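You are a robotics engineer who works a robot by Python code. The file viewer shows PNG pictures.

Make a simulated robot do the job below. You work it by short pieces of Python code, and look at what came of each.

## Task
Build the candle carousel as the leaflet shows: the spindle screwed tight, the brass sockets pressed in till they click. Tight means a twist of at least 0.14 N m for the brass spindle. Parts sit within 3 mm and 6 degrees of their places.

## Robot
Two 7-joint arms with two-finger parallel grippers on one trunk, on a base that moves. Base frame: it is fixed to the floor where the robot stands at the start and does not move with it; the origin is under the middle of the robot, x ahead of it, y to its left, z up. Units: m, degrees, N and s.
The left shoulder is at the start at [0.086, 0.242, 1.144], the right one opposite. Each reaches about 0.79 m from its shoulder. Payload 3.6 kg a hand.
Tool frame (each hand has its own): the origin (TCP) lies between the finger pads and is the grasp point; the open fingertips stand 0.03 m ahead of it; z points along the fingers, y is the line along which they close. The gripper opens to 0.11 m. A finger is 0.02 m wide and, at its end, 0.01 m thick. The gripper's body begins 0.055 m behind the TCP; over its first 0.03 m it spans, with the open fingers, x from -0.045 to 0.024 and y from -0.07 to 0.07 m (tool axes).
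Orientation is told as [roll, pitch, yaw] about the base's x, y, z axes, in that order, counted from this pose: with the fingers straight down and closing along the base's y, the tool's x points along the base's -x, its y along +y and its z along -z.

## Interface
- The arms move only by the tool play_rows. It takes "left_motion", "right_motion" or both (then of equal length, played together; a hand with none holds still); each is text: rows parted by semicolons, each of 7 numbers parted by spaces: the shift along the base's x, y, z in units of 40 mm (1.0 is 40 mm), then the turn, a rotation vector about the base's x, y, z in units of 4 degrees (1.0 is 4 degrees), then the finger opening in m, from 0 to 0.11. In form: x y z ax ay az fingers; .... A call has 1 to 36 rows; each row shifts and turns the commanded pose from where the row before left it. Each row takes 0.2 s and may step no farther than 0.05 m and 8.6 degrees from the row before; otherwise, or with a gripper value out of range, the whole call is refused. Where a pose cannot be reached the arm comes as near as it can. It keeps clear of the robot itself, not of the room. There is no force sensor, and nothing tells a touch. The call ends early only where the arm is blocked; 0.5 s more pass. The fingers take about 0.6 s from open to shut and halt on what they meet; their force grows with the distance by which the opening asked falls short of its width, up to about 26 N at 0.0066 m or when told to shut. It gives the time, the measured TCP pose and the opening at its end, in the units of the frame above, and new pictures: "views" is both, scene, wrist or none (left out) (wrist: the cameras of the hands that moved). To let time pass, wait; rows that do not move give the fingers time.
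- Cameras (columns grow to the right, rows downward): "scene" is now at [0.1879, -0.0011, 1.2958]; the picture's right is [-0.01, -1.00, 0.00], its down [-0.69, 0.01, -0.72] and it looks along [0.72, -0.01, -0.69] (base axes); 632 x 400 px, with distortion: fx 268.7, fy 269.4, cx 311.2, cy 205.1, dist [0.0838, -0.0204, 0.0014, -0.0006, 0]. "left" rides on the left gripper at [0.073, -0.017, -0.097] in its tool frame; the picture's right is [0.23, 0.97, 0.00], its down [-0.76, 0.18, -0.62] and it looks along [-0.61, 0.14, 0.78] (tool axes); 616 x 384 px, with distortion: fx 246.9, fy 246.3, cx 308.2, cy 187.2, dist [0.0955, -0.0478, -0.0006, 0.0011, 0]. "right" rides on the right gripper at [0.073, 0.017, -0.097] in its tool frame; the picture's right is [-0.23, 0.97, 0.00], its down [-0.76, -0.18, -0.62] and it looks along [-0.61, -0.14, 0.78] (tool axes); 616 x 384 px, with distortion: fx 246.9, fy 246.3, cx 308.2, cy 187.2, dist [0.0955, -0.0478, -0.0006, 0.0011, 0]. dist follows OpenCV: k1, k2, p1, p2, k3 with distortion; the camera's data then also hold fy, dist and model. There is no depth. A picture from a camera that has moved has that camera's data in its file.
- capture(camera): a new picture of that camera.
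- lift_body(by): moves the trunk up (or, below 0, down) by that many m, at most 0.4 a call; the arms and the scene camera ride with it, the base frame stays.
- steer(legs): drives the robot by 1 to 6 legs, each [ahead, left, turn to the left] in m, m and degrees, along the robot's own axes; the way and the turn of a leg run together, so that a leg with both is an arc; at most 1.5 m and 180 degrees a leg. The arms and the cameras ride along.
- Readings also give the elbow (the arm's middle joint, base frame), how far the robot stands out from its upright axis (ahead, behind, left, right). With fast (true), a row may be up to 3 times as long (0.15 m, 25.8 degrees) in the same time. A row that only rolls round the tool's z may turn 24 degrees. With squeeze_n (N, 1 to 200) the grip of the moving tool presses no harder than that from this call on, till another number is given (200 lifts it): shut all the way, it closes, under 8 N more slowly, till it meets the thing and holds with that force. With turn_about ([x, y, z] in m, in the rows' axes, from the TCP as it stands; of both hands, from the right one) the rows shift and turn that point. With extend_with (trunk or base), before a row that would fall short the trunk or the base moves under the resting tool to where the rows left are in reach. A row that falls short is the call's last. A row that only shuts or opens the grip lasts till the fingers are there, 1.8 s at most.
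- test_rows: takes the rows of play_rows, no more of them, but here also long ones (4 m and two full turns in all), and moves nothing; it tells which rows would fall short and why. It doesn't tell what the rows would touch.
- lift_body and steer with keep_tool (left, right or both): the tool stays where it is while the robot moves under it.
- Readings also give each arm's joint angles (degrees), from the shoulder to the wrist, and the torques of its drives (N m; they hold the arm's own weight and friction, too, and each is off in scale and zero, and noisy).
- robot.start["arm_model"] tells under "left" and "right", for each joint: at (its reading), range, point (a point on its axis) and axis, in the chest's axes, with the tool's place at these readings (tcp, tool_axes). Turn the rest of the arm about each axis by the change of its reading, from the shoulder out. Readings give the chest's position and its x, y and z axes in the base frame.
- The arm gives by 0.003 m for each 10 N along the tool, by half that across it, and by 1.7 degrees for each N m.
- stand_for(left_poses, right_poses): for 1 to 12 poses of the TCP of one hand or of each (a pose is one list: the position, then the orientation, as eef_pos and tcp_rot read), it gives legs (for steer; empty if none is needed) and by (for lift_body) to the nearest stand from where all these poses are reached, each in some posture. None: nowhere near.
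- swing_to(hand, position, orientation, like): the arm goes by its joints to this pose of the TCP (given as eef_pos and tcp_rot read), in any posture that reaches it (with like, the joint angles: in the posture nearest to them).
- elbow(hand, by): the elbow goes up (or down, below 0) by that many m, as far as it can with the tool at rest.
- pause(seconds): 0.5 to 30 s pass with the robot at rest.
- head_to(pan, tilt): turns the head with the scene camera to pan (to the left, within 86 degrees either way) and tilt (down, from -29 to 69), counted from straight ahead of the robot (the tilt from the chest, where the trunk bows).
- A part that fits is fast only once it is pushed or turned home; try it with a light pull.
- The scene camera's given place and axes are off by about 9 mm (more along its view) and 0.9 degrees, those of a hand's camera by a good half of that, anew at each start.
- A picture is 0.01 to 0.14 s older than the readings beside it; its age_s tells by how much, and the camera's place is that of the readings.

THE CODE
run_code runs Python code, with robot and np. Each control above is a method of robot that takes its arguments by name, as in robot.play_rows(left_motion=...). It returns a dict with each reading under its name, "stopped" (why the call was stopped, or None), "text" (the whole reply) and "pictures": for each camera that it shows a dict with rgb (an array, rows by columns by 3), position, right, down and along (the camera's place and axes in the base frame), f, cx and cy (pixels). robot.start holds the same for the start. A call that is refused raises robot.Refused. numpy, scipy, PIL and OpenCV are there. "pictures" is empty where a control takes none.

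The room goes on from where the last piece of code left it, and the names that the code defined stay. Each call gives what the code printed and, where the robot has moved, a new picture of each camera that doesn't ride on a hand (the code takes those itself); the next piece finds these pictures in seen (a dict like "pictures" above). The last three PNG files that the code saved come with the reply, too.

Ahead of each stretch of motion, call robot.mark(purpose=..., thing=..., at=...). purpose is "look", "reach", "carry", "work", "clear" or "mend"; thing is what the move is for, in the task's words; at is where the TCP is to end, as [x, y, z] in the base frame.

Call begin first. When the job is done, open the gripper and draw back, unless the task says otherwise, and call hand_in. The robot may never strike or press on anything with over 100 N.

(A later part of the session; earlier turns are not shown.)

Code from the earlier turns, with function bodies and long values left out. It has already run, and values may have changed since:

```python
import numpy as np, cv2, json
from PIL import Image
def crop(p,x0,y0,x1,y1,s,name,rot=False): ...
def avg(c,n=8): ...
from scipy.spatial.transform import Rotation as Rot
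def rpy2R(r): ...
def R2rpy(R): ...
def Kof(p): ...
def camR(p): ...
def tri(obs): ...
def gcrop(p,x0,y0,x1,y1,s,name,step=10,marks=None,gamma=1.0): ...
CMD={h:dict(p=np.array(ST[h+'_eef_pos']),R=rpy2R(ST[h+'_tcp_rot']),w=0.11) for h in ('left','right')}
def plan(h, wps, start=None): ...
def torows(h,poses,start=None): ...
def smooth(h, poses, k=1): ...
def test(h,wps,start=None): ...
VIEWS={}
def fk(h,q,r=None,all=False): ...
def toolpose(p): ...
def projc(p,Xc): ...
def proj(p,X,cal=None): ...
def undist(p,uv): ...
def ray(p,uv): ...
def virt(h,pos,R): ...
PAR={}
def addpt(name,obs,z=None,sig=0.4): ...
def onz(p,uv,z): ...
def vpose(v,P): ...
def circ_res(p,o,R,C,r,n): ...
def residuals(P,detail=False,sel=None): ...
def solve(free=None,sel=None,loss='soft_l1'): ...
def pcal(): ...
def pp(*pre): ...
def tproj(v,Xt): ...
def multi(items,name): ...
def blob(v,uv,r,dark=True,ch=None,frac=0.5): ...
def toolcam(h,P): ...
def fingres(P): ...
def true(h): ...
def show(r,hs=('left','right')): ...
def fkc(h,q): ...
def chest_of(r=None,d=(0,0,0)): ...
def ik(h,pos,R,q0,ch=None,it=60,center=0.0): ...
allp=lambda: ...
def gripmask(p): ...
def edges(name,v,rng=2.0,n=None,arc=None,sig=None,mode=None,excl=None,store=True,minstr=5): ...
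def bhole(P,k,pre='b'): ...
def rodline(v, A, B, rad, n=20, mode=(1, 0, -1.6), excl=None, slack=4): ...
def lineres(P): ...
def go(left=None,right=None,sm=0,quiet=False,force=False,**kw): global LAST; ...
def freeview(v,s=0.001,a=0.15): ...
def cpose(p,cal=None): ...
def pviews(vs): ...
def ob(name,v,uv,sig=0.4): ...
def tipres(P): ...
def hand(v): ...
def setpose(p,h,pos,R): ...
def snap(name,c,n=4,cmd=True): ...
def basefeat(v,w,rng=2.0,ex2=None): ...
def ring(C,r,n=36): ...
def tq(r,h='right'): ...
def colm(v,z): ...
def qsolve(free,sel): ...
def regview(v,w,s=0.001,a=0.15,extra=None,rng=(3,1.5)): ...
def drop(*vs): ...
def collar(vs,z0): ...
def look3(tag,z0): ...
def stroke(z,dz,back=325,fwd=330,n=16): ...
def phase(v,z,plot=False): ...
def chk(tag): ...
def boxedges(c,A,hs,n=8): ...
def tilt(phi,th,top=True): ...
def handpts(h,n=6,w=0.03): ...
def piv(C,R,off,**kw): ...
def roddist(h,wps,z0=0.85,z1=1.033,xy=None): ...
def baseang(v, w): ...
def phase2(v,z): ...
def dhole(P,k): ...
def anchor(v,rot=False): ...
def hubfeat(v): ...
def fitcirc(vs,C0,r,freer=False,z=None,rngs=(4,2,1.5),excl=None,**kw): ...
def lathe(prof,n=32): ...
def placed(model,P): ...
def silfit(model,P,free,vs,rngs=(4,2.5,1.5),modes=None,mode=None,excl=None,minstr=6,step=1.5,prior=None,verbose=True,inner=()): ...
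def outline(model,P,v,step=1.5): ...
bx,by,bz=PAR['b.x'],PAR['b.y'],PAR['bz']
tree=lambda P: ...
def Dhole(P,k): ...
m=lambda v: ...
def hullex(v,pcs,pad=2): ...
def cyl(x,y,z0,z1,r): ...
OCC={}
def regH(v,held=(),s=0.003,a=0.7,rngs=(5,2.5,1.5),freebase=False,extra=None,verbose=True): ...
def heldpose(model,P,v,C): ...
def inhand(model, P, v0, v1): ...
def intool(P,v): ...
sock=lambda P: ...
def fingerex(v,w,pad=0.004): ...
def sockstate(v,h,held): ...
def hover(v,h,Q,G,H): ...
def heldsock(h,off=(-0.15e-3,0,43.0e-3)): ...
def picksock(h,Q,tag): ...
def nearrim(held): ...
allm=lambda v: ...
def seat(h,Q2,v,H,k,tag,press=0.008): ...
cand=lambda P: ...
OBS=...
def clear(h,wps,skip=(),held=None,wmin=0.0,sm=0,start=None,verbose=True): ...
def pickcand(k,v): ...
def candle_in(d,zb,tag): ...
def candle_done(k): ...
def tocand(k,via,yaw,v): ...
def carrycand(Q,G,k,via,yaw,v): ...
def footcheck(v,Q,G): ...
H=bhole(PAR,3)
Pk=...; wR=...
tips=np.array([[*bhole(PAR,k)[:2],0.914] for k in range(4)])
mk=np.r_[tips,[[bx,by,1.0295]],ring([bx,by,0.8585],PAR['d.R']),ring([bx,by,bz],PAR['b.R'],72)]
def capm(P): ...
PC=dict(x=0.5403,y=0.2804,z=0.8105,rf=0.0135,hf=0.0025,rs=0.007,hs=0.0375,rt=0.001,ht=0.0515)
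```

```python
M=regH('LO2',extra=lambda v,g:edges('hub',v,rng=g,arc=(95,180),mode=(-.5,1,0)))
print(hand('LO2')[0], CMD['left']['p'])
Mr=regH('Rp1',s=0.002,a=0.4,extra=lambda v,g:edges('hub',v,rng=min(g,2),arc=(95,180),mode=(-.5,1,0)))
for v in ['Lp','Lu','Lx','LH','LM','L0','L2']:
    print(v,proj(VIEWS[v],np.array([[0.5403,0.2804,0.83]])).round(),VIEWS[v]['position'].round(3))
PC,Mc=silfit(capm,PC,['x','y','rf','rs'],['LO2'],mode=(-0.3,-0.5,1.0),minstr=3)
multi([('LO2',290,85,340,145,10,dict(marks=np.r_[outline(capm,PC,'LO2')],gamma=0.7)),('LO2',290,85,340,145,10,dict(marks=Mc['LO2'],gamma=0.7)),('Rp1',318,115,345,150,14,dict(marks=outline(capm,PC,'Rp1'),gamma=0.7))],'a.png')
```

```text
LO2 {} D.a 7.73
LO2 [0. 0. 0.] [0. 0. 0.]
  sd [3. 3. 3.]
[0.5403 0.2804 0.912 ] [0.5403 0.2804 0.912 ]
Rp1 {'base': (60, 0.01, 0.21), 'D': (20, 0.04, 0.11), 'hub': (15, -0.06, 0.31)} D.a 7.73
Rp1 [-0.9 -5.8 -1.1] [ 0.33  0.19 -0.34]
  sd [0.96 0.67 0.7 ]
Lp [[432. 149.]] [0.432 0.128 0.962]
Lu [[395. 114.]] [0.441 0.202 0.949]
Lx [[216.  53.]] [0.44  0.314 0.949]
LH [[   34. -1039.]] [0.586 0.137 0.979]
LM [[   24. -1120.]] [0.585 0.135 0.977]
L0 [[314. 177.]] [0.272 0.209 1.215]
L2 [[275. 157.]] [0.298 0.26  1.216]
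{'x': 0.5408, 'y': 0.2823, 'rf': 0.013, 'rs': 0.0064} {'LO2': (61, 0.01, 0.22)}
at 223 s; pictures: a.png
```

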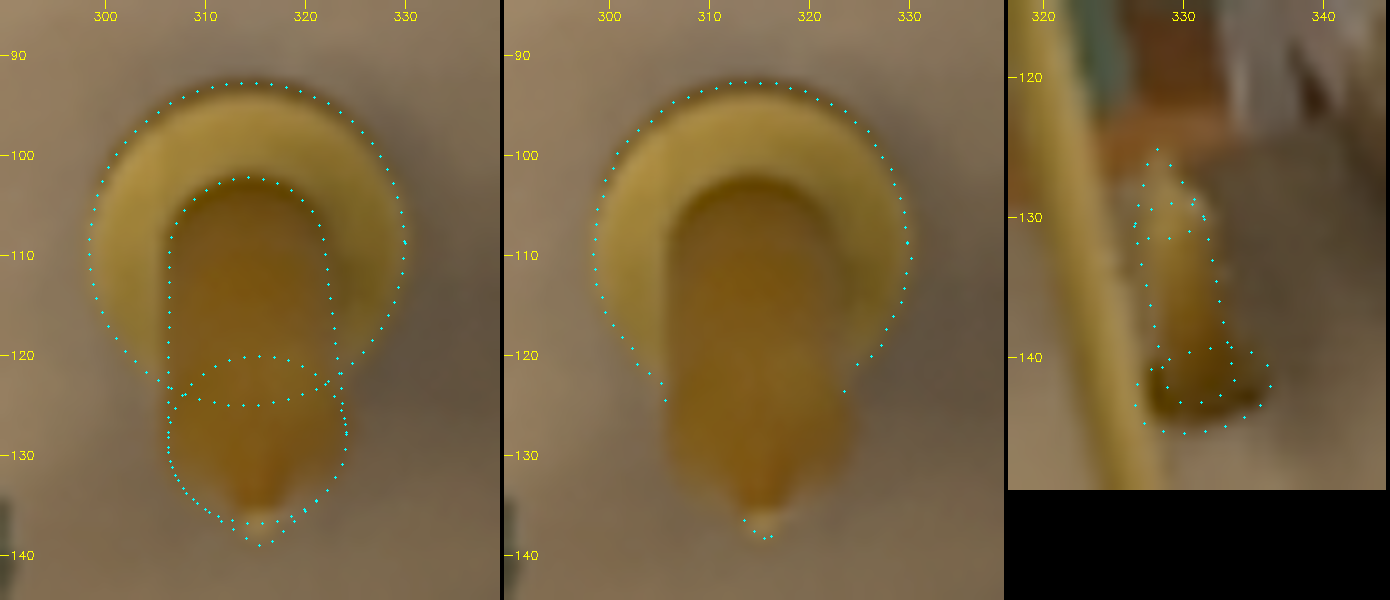

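```python
P0=dict(PC,x=0.5403,y=0.2804)
multi([('Lx',185,15,245,95,8,dict(marks=outline(capm,P0,'Lx',4),gamma=0.7)),('Lu',365,80,430,160,8,dict(marks=outline(capm,P0,'Lu',4),gamma=0.7)),('Lp',405,120,465,190,8,dict(gamma=0.7))],'a.png')
```

```text
at 223 s; pictures: a.png
```

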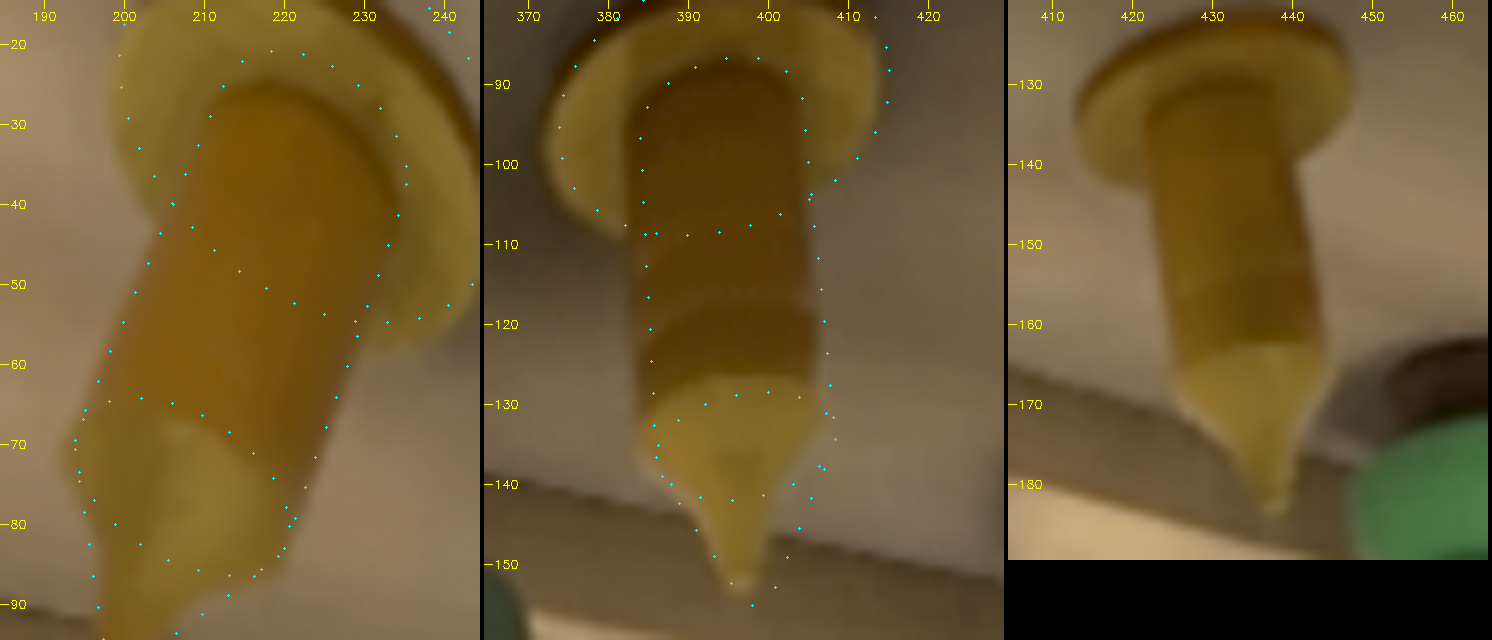

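```python
PC.update(rs=0.0065,rf=0.013,hs=0.0365)
G=np.array([0.5408,0.2823,0.850])
robot.mark(purpose='reach',thing='brass cap',at=G.tolist())
r=go(left=[dict(p=[G[0],G[1],0.885],n=1),dict(p=G,n=2)])
snap('LP','left',4)
PC1,Mc=silfit(capm,PC,['x','y','z'],['LP'],mode=(-0.3,-0.5,1.0),minstr=3)
multi([('LP',250,90,380,220,7,dict(marks=outline(capm,PC1,'LP',3),gamma=0.7))],'a.png')
```

```text
t 224.3 stopped None chest [0.1193, 0.029, 1.1484]
  left [0.5423 0.2811 0.8518] [ -0.31   0.   -40.36] w 0.0302 err mm [ 1.49 -1.22  1.81] deg [-0.24  0.2  -0.36] | reading-cam [-0.6  0.9 -0.9] 
     q [86.7, 40.6, -89.5, 96.3, 109.3, -99.4, 39.7] tau [14.98, 1.39, 7.68, 1.83, -0.02, 0.07, 0.02] ["left joints allow a turn about the tool's z of: [220.0, -140.0]"]
{'x': 0.5401, 'y': 0.2811, 'z': 0.8117} {'LP': (74, -0.04, 0.56)}
at 224 s; pictures: scene, a.png
```

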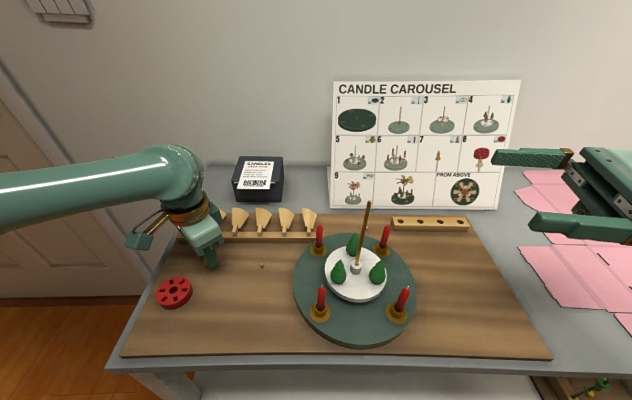

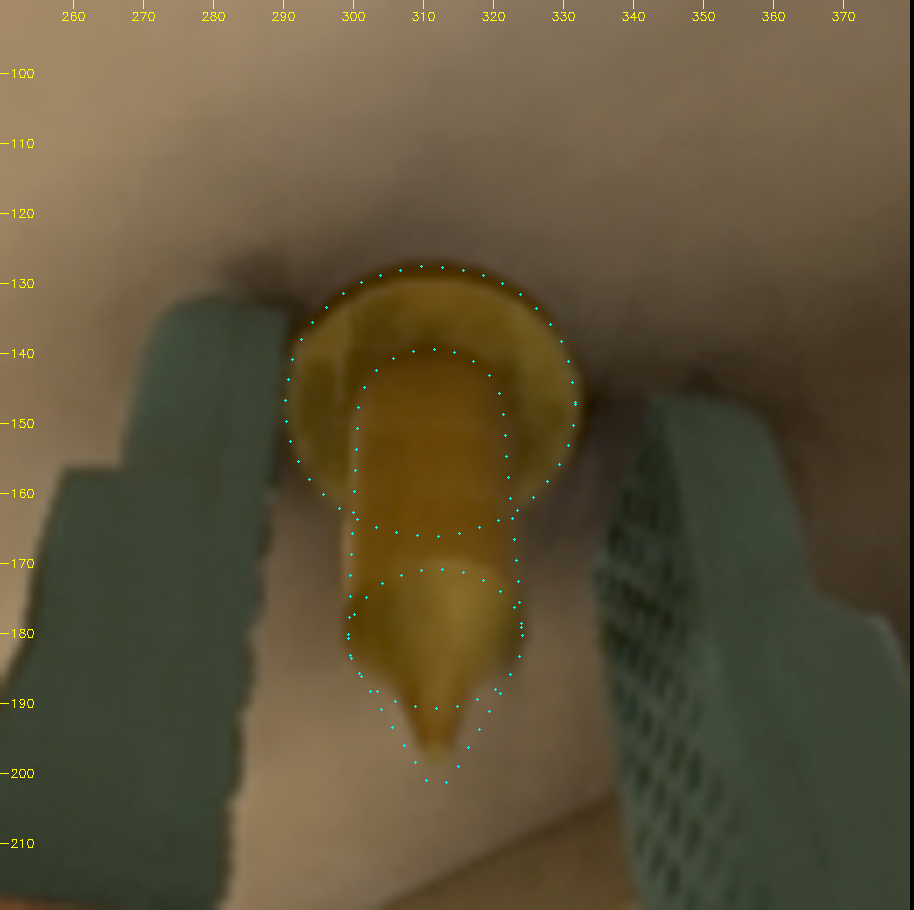

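```python
r=go(left=[dict(p=[0.5402,0.2813,0.850],w=0.021,n=1)],quiet=True)
r=go(left=[dict(w=0.0,n=1)],squeeze_n=16)
snap('LPg','left',4)
PC2,Mc=silfit(capm,PC1,['x','y','z'],['LPg'],mode=(-0.3,-0.5,1.0),minstr=3)
multi([('LPg',250,90,380,220,7,dict(marks=outline(capm,PC2,'LPg',3),gamma=0.7))],'a.png')
```

```text
t 226.1 stopped None chest [0.1191, 0.0289, 1.1484]
  left [0.5417 0.2803 0.8516] [ -0.26   0.   -39.77] w 0.0133 err mm [ 1.5  -0.97  1.62] deg [-0.2   0.17  0.23] | reading-cam [-0.4 -0.5 -0.7] 
     q [86.9, 40.4, -89.6, 96.4, 109.5, -99.5, 40.6] tau [15.99, 0.51, 7.78, 1.33, 0.14, -0.12, -0.03] ["left joints allow a turn about the tool's z of: [220.0, -140.0]"]
{'x': 0.5413, 'y': 0.2811, 'z': 0.8073} {'LPg': (37, -0.03, 0.27)}
at 226 s; pictures: scene, a.png
```

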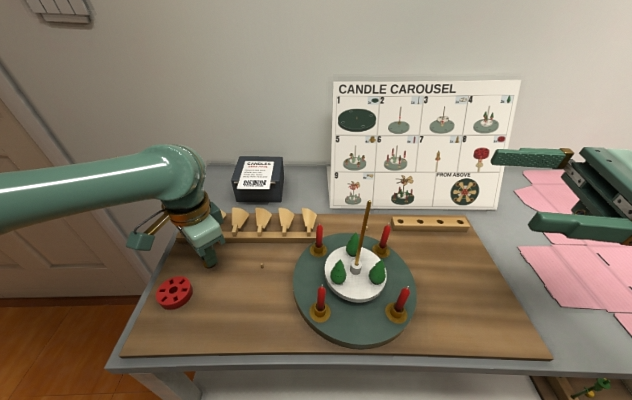

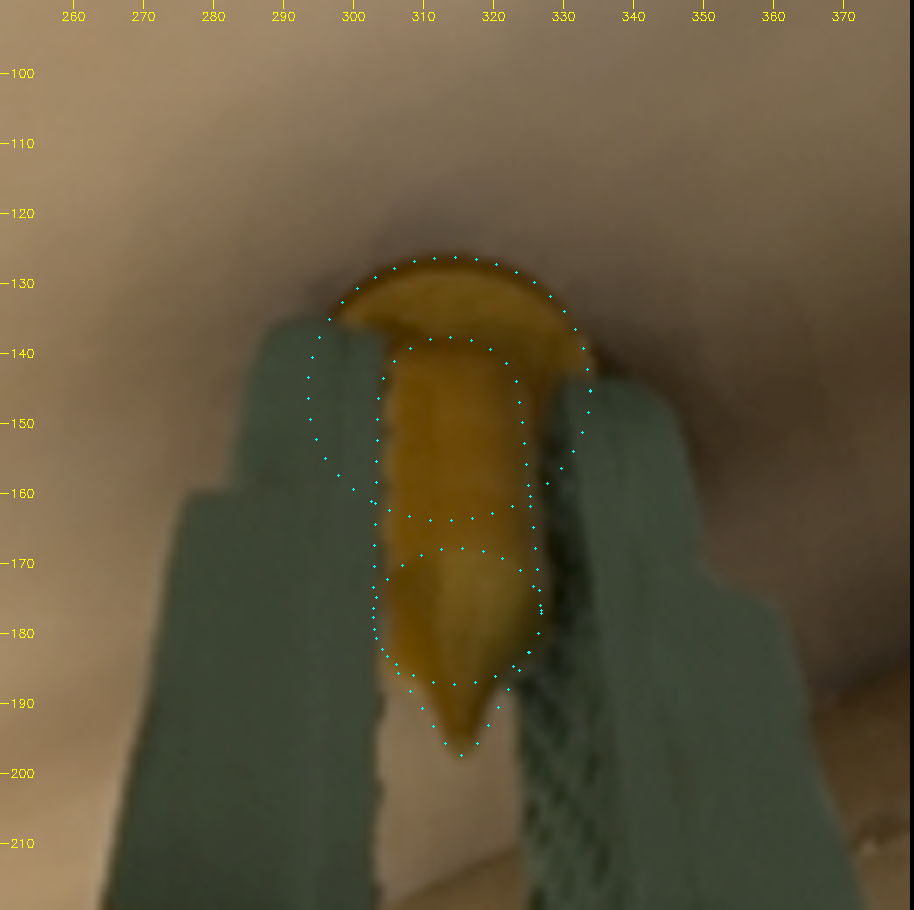

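```python
PC2,Mc=silfit(capm,dict(PC1,z=0.8098),['x','y'],['LPg'],mode=(-0.3,-0.5,1.0),minstr=3)
p0=CMD['left']['p'].copy(); Rl=CMD['left']['R']
held=(np.concatenate(placed(capm,PC2))-p0)@Rl
w1=[dict(dp=[0,0,0.012],n=1),dict(dp=[0,0,0.028],n=1)]
w2=[dict(p=[0.537,0.25,0.96]),dict(p=[0.531,0.15,1.06]),dict(p=[0.528,0.06,1.095]),dict(p=[bx,by+0.012,1.092]),dict(p=[bx,by,1.087],n=1)]
clear('left',w1+w2,skip=('cap',),held=held); test('left',w1+w2)
robot.mark(purpose='carry',thing='brass cap',at=[bx,by,1.04])
r=go(left=w1+w2,sm=1)
snap('LQ','left',4); snap('SQ','scene',4); snap('RQ','right',4)
PQ=inhand(capm,PC2,'LPg','LQ')
rodm=lambda P: lathe([[(0.003,-0.09),(0.003,-0.003),(0.0006,0)]])
PR=dict(x=bx,y=by,z=1.0305)
def mk(v,P=None): return np.r_[outline(capm,P or PQ,v,3),outline(rodm,PR,v,3)]
multi([('LQ',270,60,360,210,6,dict(marks=mk('LQ'),gamma=0.7)),('SQ',345,160,395,235,10,dict(marks=mk('SQ'),gamma=0.7)),('RQ',290,65,345,140,10,dict(marks=mk('RQ'),gamma=0.7))],'a.png')
```

```text
{'x': 0.5402, 'y': 0.2815} {'LPg': (36, 0.2, 0.37)}
clearance [('rod', 19, 15), ('hub', 39, 0), ('tree1b', 129, 15), ('tree0b', 129, 15)] of 16
16 rows: every row is in reach
t 229.7 stopped None chest [0.1187, 0.0279, 1.1503]
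  left [ 0.5272 -0.0139  1.0901] [ -0.24   0.02 -39.86] w 0.0133 err mm [ 0.88 -2.07  3.11] deg [-0.17  0.16  0.14] | reading-cam [ 0.1 -0.4 -1.5] 
     q [120.4, -5.3, -90.8, 71.2, 148.0, -114.9, 68.5] tau [15.04, 3.25, 7.28, -1.22, -0.05, 0.05, 0.01] ["left joints allow a turn about the tool's z of: [270.0, -120.0]"]
at 230 s; pictures: scene, a.png
```

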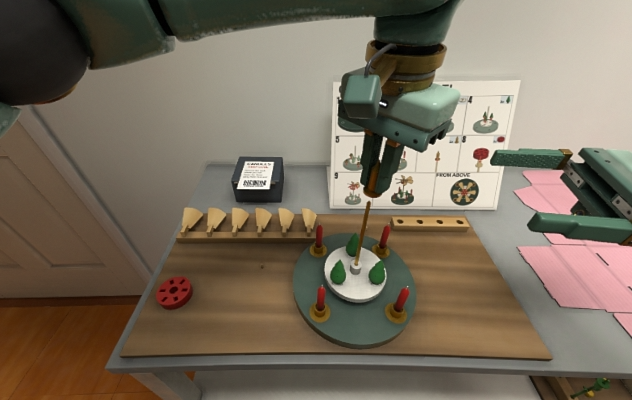

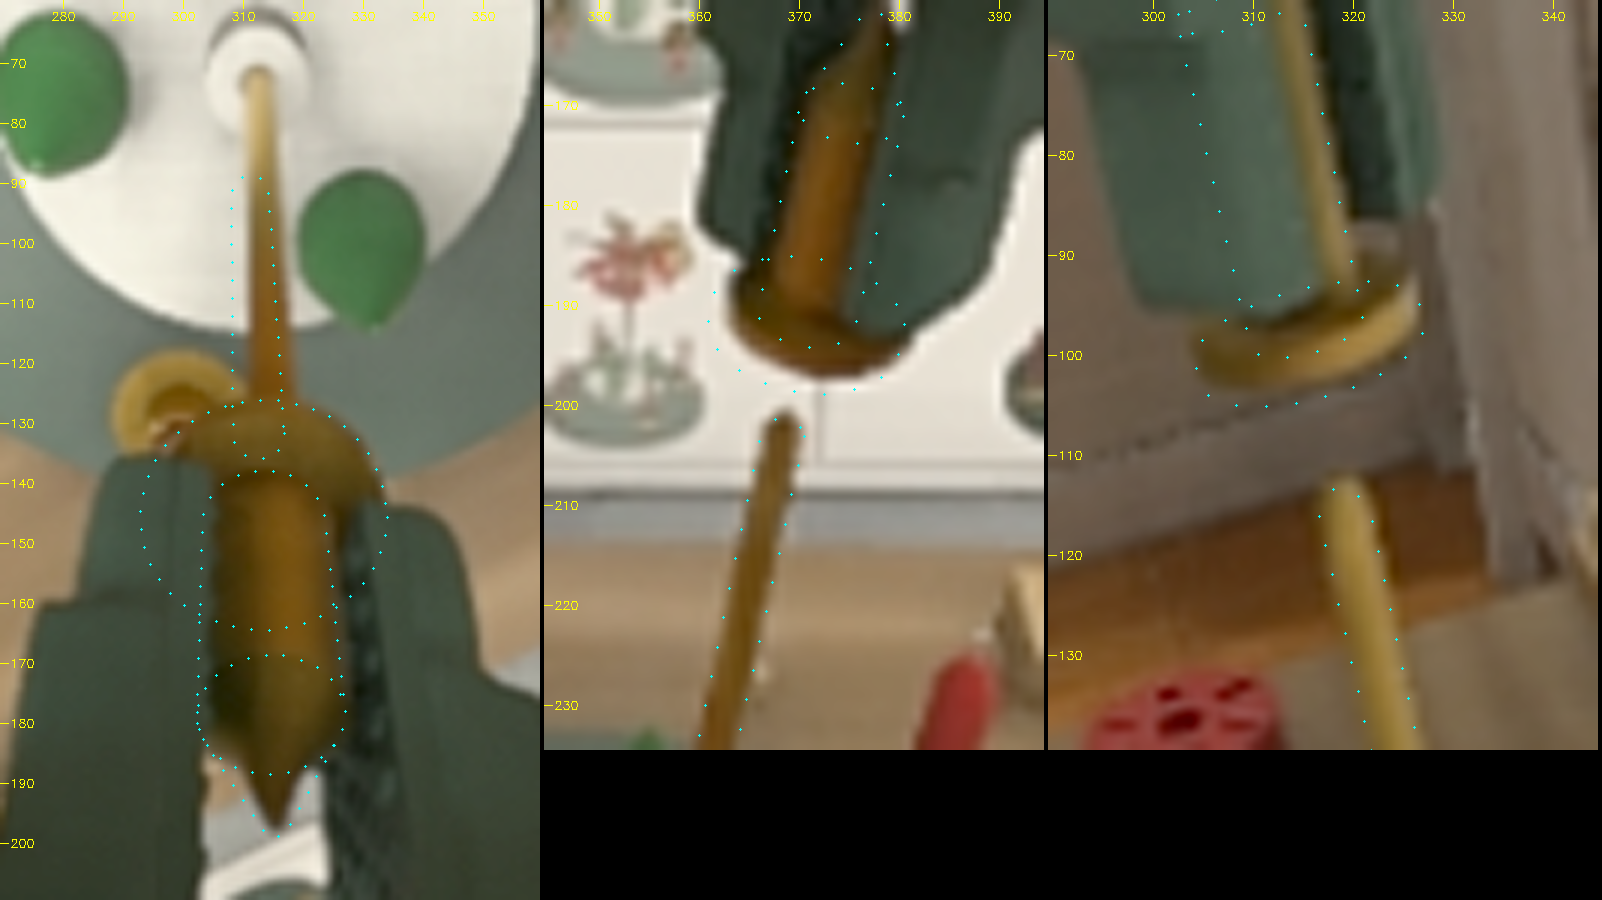

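```python
regview('SQ',0,extra=hubfeat); pviews(['SQ']); drop('SQ')
# the right arm stands still: take over the registered pose of its camera
def likeview(v,v0):
    for k in ('position','right','down','along'): VIEWS[v][k]=np.array(VIEWS[v0][k]).copy()
    VIEWS[v].pop('_R',None)
likeview('RQ','Rp1')
rodm2=lambda P: lathe([[(0.003,-0.03),(0.003,-0.002),(0.0012,0)]])
PR1,Mr=silfit(rodm2,dict(PR),['x','y','z'],['SQ','RQ'],mode=(-1,-0.2,1.2),rngs=(2.5,1.5),minstr=4)
fl=lambda P: lathe([[(0.013,0),(0.013,0.0025)]])
def ex(v,q): return (v=='SQ' and (q[1]<188 or (q[0]>379 and q[1]<195))) or (v=='RQ' and (q[1]<98-(q[0]-304)*0.2))
PF,Mf=silfit(fl,dict(PQ,z=PQ['z']+0.002,y=PQ['y']-0.002),['x','y','z'],['SQ','RQ'],mode=(-0.3,0.0,1.0),rngs=(2.5,1.5),minstr=4,excl=ex,step=1.0)
print('flange - tip mm',[round((PF[k]-PR1[k])*1000,1) for k in 'xyz'])
def mk(v): return np.r_[outline(fl,PF,v,2),outline(rodm2,PR1,v,2)]
multi([('SQ',345,175,395,225,12,dict(marks=mk('SQ'),gamma=0.7)),('RQ',295,85,345,135,12,dict(marks=mk('RQ'),gamma=0.7))],'a.png')
M=regH('LQ',held=placed(capm,PQ),s=0.003,a=0.5); print(hand('LQ')[0]-CMD['left']['p'])
PQ2=inhand(capm,PC2,'LPg','LQ'); print([round(PQ2[k],4) for k in 'xyz'])
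```

```text
SQ [-1.1  0.4 -0.7] [ 0.03 -0.06 -0.11]
{'x': 0.5269, 'y': -0.0121, 'z': 1.0285} {'SQ': (22, 0.26, 0.39), 'RQ': (35, 0.28, 0.46)}
{'x': 0.528, 'y': -0.014, 'z': 1.0469} {'SQ': (25, 0.04, 0.09), 'RQ': (27, -0.09, 0.39)}
flange - tip mm [1.1, -1.8, 18.4]
LQ {'base': (75, -0.07, 0.27), 'D': (63, 0.09, 0.1)} D.a 7.73
LQ [-2.2  1.5  0.8] [-0.65 -0.25  0.02]
  sd [1.3  1.16 0.48]
[-0.0018  0.0004  0.0015]
[np.float64(0.5247), np.float64(-0.0117), np.float64(1.0483)]
at 230 s; pictures: a.png
```

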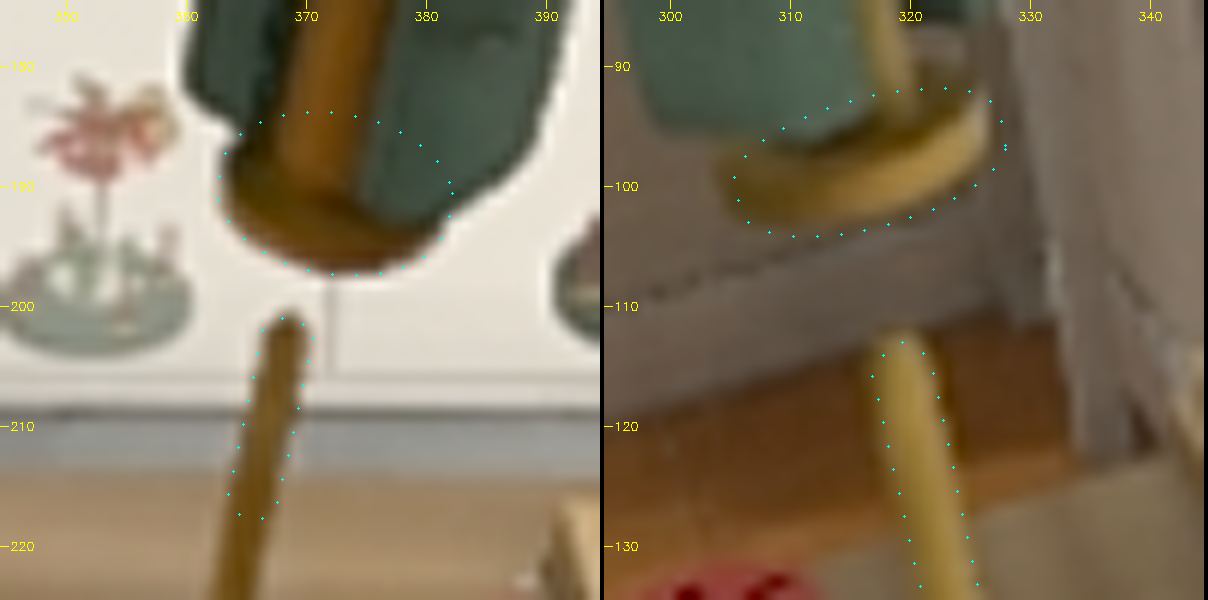

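```python
p1=CMD['left']['p']+np.array([0.0006,0.0019,0]); z0=p1[2]-0.0184
r=go(left=[dict(p=[p1[0],p1[1],z0+0.006],n=1),dict(p=[p1[0],p1[1],z0-0.002],n=1),dict(p=[p1[0],p1[1],z0-0.012],n=1),dict(p=[p1[0],p1[1],z0-0.024],n=1)])
snap('LR','left',4); snap('SR','scene',4); snap('RR','right',4); likeview('RR','Rp1')
PF2=dict(PF,x=0.5269,y=-0.0121,z=1.0285-0.024)
def mk(v): return np.r_[outline(fl,PF2,v,2)]
multi([('LQ',280,110,350,210,5,dict(gamma=0.7)),('LR',280,110,350,210,5,dict(gamma=0.7)),('SR',345,185,390,235,9,dict(marks=mk('SR'),gamma=0.7)),('RR',300,105,345,155,9,dict(marks=mk('RR'),gamma=0.7))],'a.png')
```

```text
t 230.9 stopped None chest [0.1186, 0.0278, 1.1504]
  left [ 0.5281 -0.0116  1.0473] [ -0.25   0.03 -39.9 ] w 0.0133 err mm [ 1.22 -1.62  2.68] deg [-0.17  0.19  0.1 ] | reading-cam [-1.5  0.7 -0.4] 
     q [115.6, -4.3, -92.3, 74.7, 141.4, -110.4, 67.9] tau [15.42, 2.82, 6.94, -1.2, -0.18, -0.11, -0.02] ["left joints allow a turn about the tool's z of: [270.0, -130.0]"]
at 231 s; pictures: scene, a.png
```

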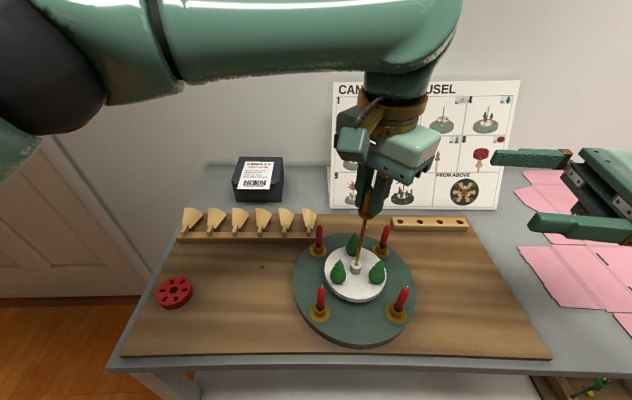

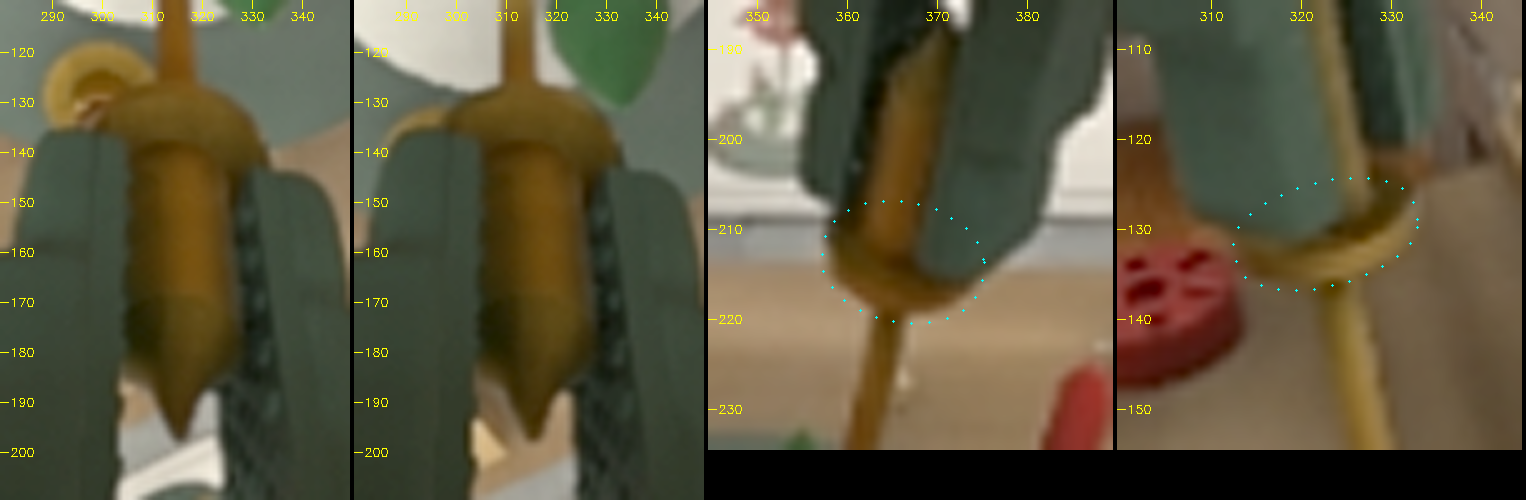

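```python
r=go(left=[dict(dp=[0,0,-0.0075],n=1)])
snap('LR2','left',4); snap('SR2','scene',4); snap('RR2','right',4); likeview('RR2','Rp1')
PF2=dict(PF,x=0.5269,y=-0.0121,z=1.0285-0.0315)
def mk(v): return np.r_[outline(fl,PF2,v,2)]
multi([('LR',280,110,350,210,5,dict(gamma=0.7)),('LR2',280,110,350,210,5,dict(gamma=0.7)),('SR2',345,185,390,235,9,dict(marks=mk('SR2'),gamma=0.7)),('RR2',300,105,345,155,9,dict(marks=mk('RR2'),gamma=0.7))],'a.png')
```

```text
t 231.3 stopped None chest [0.1179, 0.0278, 1.1511]
  left [ 0.528  -0.01    1.0468] [ -0.09  -0.28 -39.84] w 0.0133 err mm [ 1.14 -0.07  9.73] deg [-0.25 -0.16  0.16] | reading-cam [-1.7 -0.9 -0.4] 
     q [115.4, -4.2, -92.2, 74.8, 140.8, -110.0, 67.8] tau [8.01, 1.29, 1.37, 0.2, 0.0, -0.08, -0.02] ["left joints allow a turn about the tool's z of: [270.0, -130.0]"]
at 231 s; pictures: scene, a.png
```

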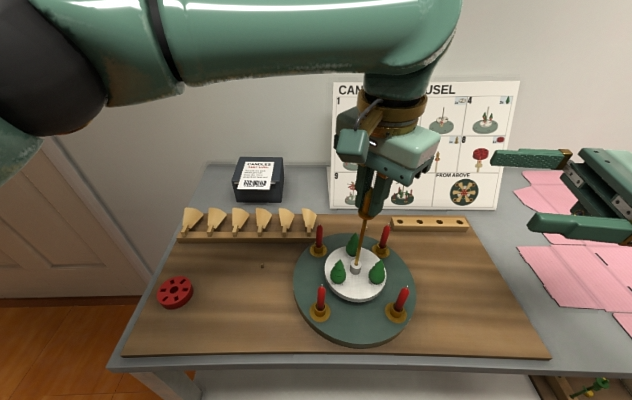

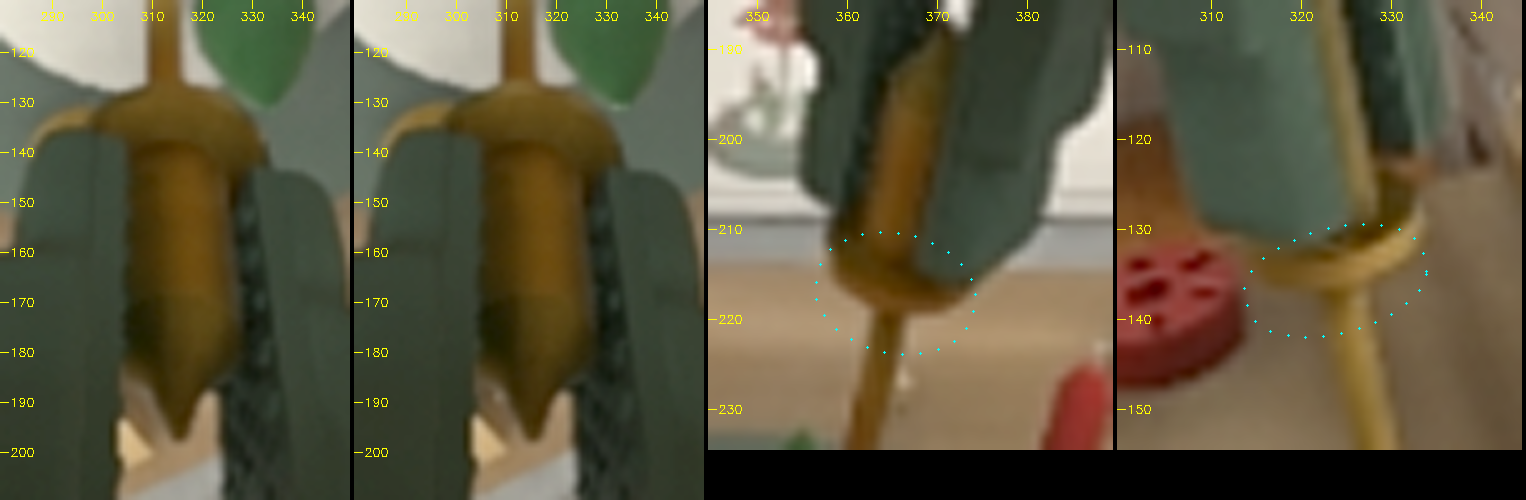

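```python
HC=np.array([0.4665,0.3128,0.8295])
for v in VIEWS:
    if VIEWS[v]['cam']=='left':
        o,R=cpose(VIEWS[v]); d=(HC-o)@R
        if d[2]>0.02:
            u=proj(VIEWS[v],HC[None])[0]
            if 30<u[0]<590 and 10<u[1]<215: print(v,u.round(),round(np.linalg.norm(d),3))
def topview(v,C,half,n=400,z=None):
    # picture resampled on a level plane: x up, y to the left
    g=np.linspace(half,-half,n); X,Y=np.meshgrid(g,g,indexing='ij'); P=np.c_[C[0]+X.ravel(),C[1]+Y.ravel(),np.full(n*n,C[2] if z is None else z)]
    u=proj(VIEWS[v],P).astype(np.float32).reshape(n,n,2); return cv2.remap(VIEWS[v]['rgb'],u[...,0],u[...,1],cv2.INTER_CUBIC)
Image.fromarray(np.hstack([topview(v,HC,0.035) for v in ('L2','Sb','LO2')])).save('a.png')
```

```text
L0 [342. 147.] 0.45
L2 [305. 127.] 0.43
L3 [305. 127.] 0.429
L4 [305. 126.] 0.429
La [305. 127.] 0.43
Lb [305. 127.] 0.431
Lc [305. 127.] 0.431
Ld [305. 127.] 0.431
Le [305. 127.] 0.43
Lf [305. 127.] 0.43
Lg [305. 127.] 0.429
Li [306. 127.] 0.429
Lm [306. 127.] 0.429
Lo [305. 127.] 0.43
Lp [575. 105.] 0.233
Lu [571.  19.] 0.171
LA [571.  50.] 0.224
LG [439. 149.] 0.207
LI [445. 147.] 0.2
LJ [463. 170.] 0.18
LK [463. 170.] 0.18
LL [442. 146.] 0.202
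at 231 s; pictures: a.png
```

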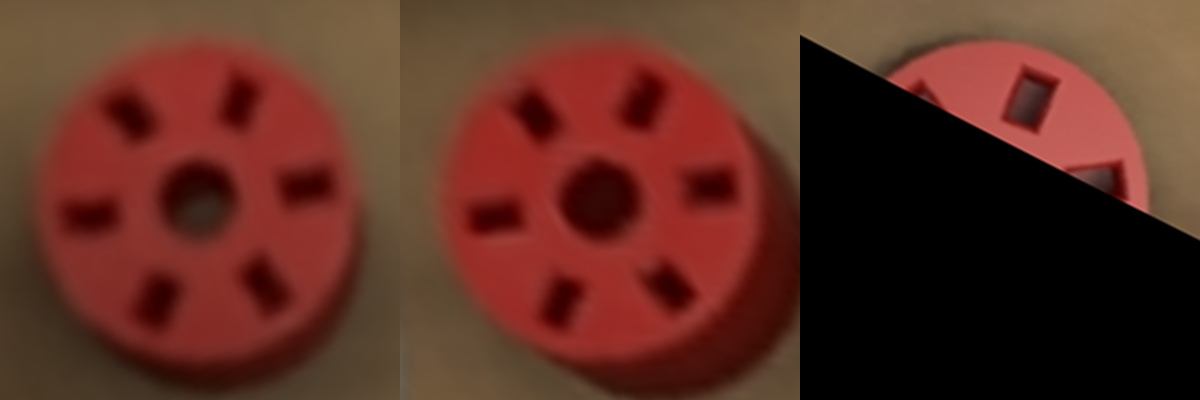

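```python
OBS['cap']=(bx,by,1.0,1.058,0.007); OBS['capf']=(bx,by,1.003,1.007,0.0135)
p0=CMD['left']['p'].copy()
w1=[dict(dp=[0,0,0.0068],n=1),dict(w=0.034,n=1),dict(n=1),dict(dp=[0,0,0.03],n=1),dict(dp=[0,0.003,0.028],w=0.045,n=1)]
w2=[dict(p=[0.52,0.06,1.10],w=0.06),dict(p=[0.475,0.27,0.975],w=0.08),dict(p=[HC[0],HC[1],0.92]),dict(p=[HC[0],HC[1],0.895],n=1)]
clear('left',w1+w2,skip=('cap','capf','rod')); print(roddist('left',w1+w2,z1=1.058)); test('left',w1+w2)
robot.mark(purpose='clear',thing='brass cap',at=[bx,by,1.105])
r=go(left=w1[:3],quiet=True)
snap('RS0','right',2); likeview('RS0','Rp1')
robot.mark(purpose='reach',thing='red hub',at=[HC[0],HC[1],0.843])
r=go(left=w1[3:]+w2,sm=1)
snap('LS','left',4); snap('SS','scene',4); snap('RS','right',4); likeview('RS','Rp1')
PCt=dict(PC,x=0.5269,y=-0.0121,z=1.004,rx=0,ry=0)
multi([('LS',220,20,400,220,4,dict(marks=proj(VIEWS['LS'],ring(HC,0.0277)))),('SS',345,170,390,235,9,dict(marks=outline(capm,PCt,'SS',3),gamma=0.7)),('RS',295,80,345,150,9,dict(marks=outline(capm,PCt,'RS',3),gamma=0.7))],'a.png')
```

```text
clearance [('hub', 37, 18), ('tree0b', 93, 0), ('tree1b', 94, 0), ('tree2b', 94, 0)] of 19
[2, 15, 15, 15, 23, 21, 44, 67, 90, 112, 131, 154, 179, 206, 233, 247, 262, 276, 276]
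19 rows: every row is in reach
t 236.1 stopped None chest [0.1188, 0.0286, 1.1485]
  left [0.4665 0.3124 0.8974] [ -0.12   0.06 -40.14] w 0.0798 err mm [-0.03 -0.35  2.4 ] deg [-0.05  0.12 -0.14] | reading-cam [-0.4 -0.5  0.3] 
     q [92.2, 55.0, -90.7, 117.2, 114.6, -103.3, 48.0] tau [12.18, 0.46, 7.31, 1.08, 0.03, -0.02, -0.01] ["left joints allow a turn about the tool's z of: [230.0, -130.0]"]
at 236 s; pictures: scene, a.png
```

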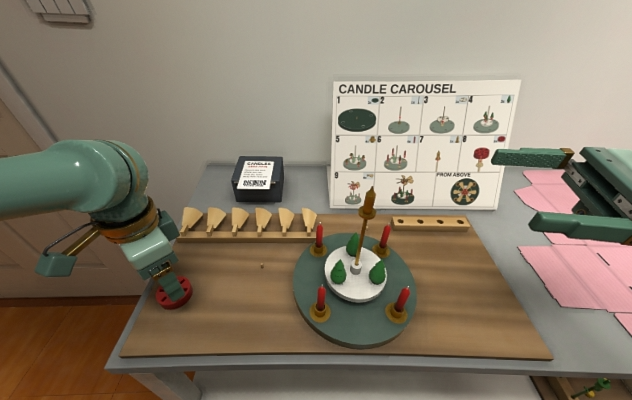

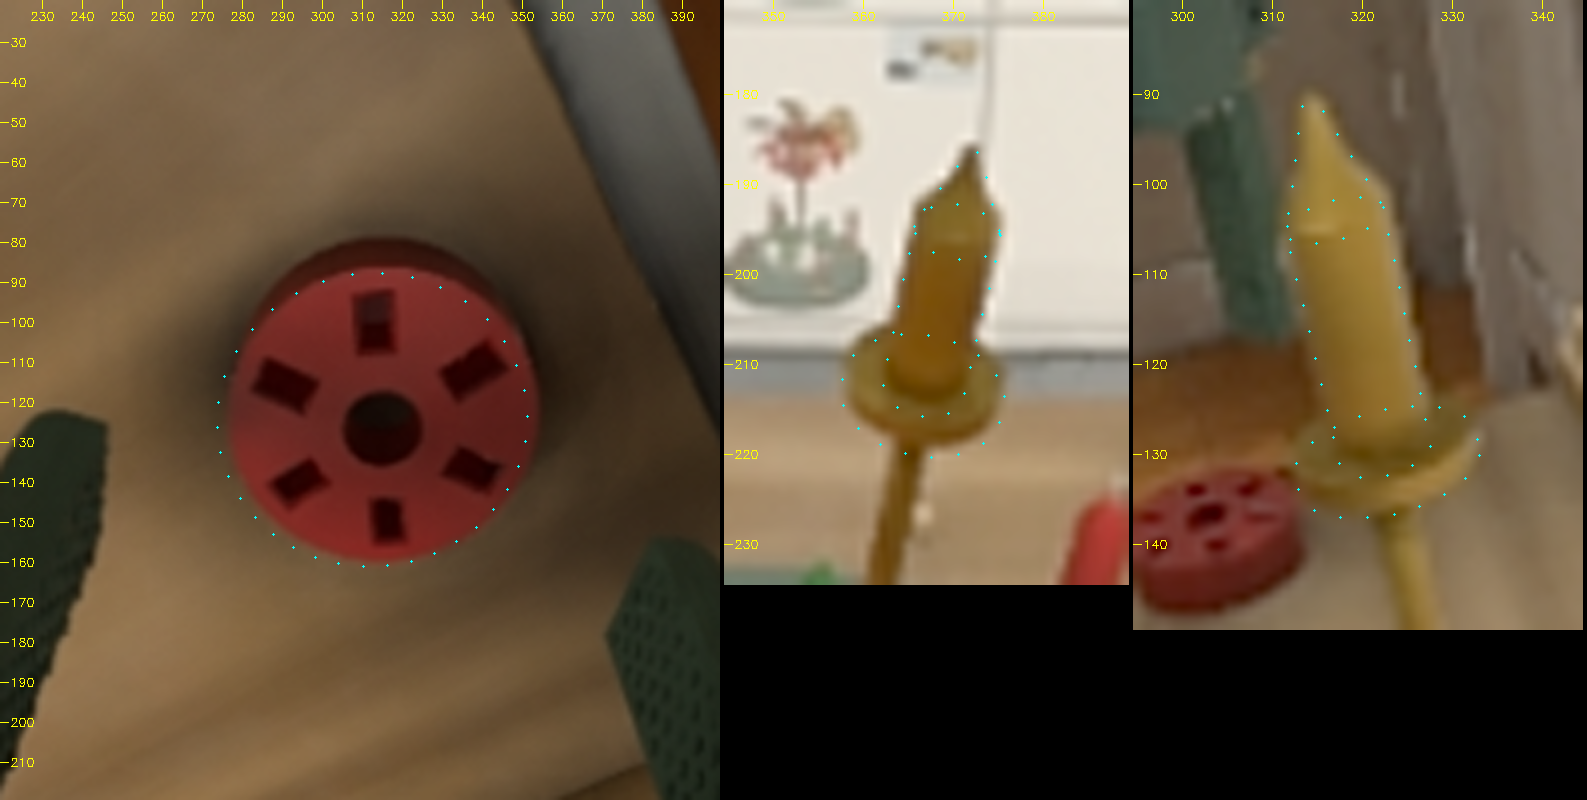

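```python
def hubm(P):
    th=np.linspace(0,2*np.pi,48,endpoint=False); c=lambda r:np.c_[r*np.cos(th),r*np.sin(th),0*th]
    out=[c(P['R']),c(P['rh'])[::2]]
    for k in range(6):
        Rz=Rot.from_euler('z',60*k,degrees=True).as_matrix()
        out.append(np.array([[P['r0'],-P['sw'],0],[P['r1'],-P['sw'],0],[P['r1'],P['sw'],0],[P['r0'],P['sw'],0]])@Rz.T)
    return out
HIN=[(k,0) for k in range(1,8)]
HMODE=[None]+[(1,0,0)]*7
PH=dict(x=HC[0]+0.0008,y=HC[1]+0.0017,z=0.8295,a=np.radians(37.5),R=0.0277,rh=0.0073,r0=0.014,r1=0.024,sw=0.0035)
PH,Mh=silfit(hubm,PH,['x','y','z','a','rh','r0','r1','sw'],['LS'],modes=HMODE,inner=HIN,rngs=(3,2,1.5),step=1.0)
multi([('LS',265,70,365,170,9,dict(marks=outline(hubm,PH,'LS',2),gamma=0.6))],'a.png')
```

```text
{'x': 0.4665, 'y': 0.3149, 'z': 0.8293, 'a': np.float64(37.7), 'rh': 0.0071, 'r0': 0.0137, 'r1': 0.0237, 'sw': 0.0034} {'LS': (575, 0.02, 0.2)}
at 236 s; pictures: a.png
```

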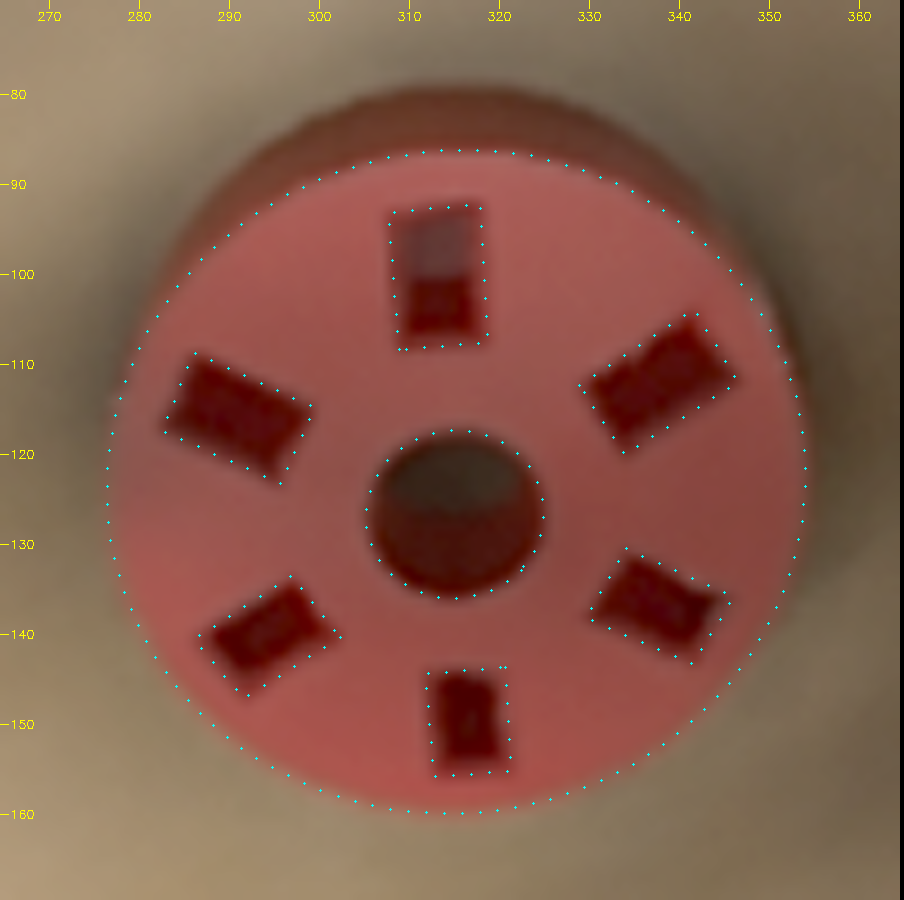

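```python
G=np.array([0.4662,0.3144,0.8435])
r=go(left=[dict(p=[G[0],G[1],0.868],n=1),dict(p=G,w=0.072,n=2)],quiet=True)
snap('LT','left',3)
PH1,Mh=silfit(hubm,PH,['x','y','z','a'],['LT'],modes=HMODE,inner=HIN,rngs=(3,2,1.5),step=1.0)
d=(np.array([PH1['x'],PH1['y'],PH1['z']])-CMD['left']['p'])@CMD['left']['R']; print('hub in tool',d.round(4))
assert abs(d[1])<0.002 and abs(d[0])<0.004 and 0.011<d[2]<0.018
r=go(left=[dict(w=0.0,n=1)],squeeze_n=16)
snap('LTg','left',4)
PH2,Mh=silfit(hubm,PH1,['x','y','z','a'],['LTg'],modes=HMODE,inner=HIN,rngs=(3,2,1.5),step=1.0)
multi([('LTg',230,100,400,240,6,dict(marks=outline(hubm,PH2,'LTg',3),gamma=0.7))],'a.png')
```

```text
{'x': 0.4665, 'y': 0.3152, 'z': 0.8289, 'a': np.float64(37.7)} {'LT': (634, -0.03, 0.26)}
hub in tool [0.0003 0.0008 0.0146]
t 238.1 stopped None chest [0.1188, 0.0285, 1.1485]
  left [0.4669 0.3118 0.8465] [  0.1   -0.05 -40.03] w 0.0553 err mm [ 0.71 -2.55  2.99] deg [ 0.05 -0.1  -0.03] | reading-cam [-0.1 -0.1 -0.6] 
     q [84.9, 54.0, -91.4, 114.6, 105.1, -97.4, 44.7] tau [11.71, 2.15, 6.46, 1.92, 0.12, 0.02, 0.03] ["left joints allow a turn about the tool's z of: [220.0, -130.0]"]
{'x': 0.4656, 'y': 0.3146, 'z': 0.8284, 'a': np.float64(38.0)} {'LTg': (552, -0.05, 0.28)}
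at 238 s; pictures: scene, a.png
```

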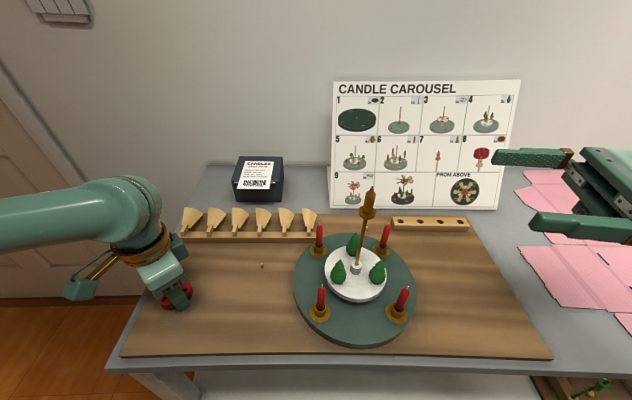

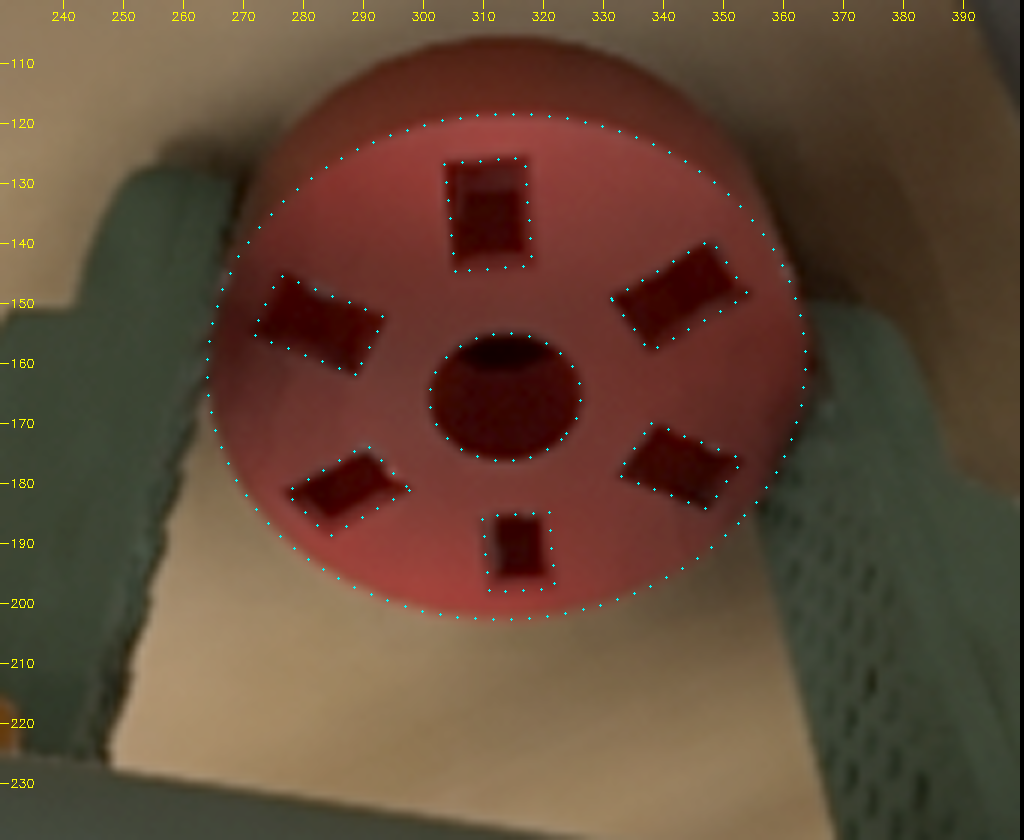

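```python
p0=CMD['left']['p'].copy(); Rl=CMD['left']['R']
hubb=lambda P: lathe([[(P['R'],0),(P['R'],-P.get('th',0.018))]],48)
Pb,_=silfit(hubb,dict(PH2,th=0.018),['th'],['LTg'],mode=(0,1,0),excl=lambda v,q:q[1]>116)
HT=Pb['th']; PH2['th']=HT
held=(np.concatenate(placed(hubb,PH2))-p0)@Rl
OBS.pop('hub')
T=np.array([0.5272,-0.0102,1.101])
w1=[dict(dp=[0,0,0.012],n=1),dict(dp=[0,0,0.028],n=1)]
w2=[dict(p=[0.474,0.28,0.96]),dict(p=[0.497,0.17,1.07]),dict(p=[0.515,0.07,1.112]),dict(p=[T[0]-0.002,T[1]+0.012,1.108]),dict(p=T,n=1)]
clear('left',w1+w2,held=held,sm=1); test('left',w1+w2)
robot.mark(purpose='carry',thing='red hub',at=[T[0],T[1],1.04])
r=go(left=w1+w2,sm=1)
snap('LU','left',4); snap('SU','scene',4); snap('RU','right',4); likeview('RU','Rp1')
PU=inhand(hubm,PH2,'LTg','LU')
def mk(v): return np.r_[outline(hubb,PU,v,3),outline(capm,PCt,v,3)]
multi([('LU',250,60,380,210,4,dict(marks=mk('LU'),gamma=0.7)),('SU',340,140,410,225,7,dict(marks=mk('SU'),gamma=0.7)),('RU',275,45,345,140,7,dict(marks=mk('RU'),gamma=0.7))],'a.png')
```

```text
{'th': 0.0177} {'LTg': (45, 0.01, 0.13)}
clearance [('cap', 13, 16), ('rod', 41, 16), ('capf', 62, 16), ('tree1b', 149, 16)] of 17
17 rows: every row is in reach
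t 242.0 stopped None chest [0.1183, 0.029, 1.1514]
  left [ 0.5292 -0.0119  1.1042] [ -0.1   -0.16 -40.12] w 0.0552 err mm [ 1.98 -1.73  3.17] deg [-0.18 -0.06 -0.12] | reading-cam [-0.1  0.1 -2. ] 
     q [121.8, -5.5, -90.4, 69.7, 149.8, -116.5, 68.2] tau [14.86, 3.03, 7.04, -1.34, -0.06, 0.1, 0.01] ["left joints allow a turn about the tool's z of: [270.0, -120.0]"]
at 242 s; pictures: scene, a.png
```

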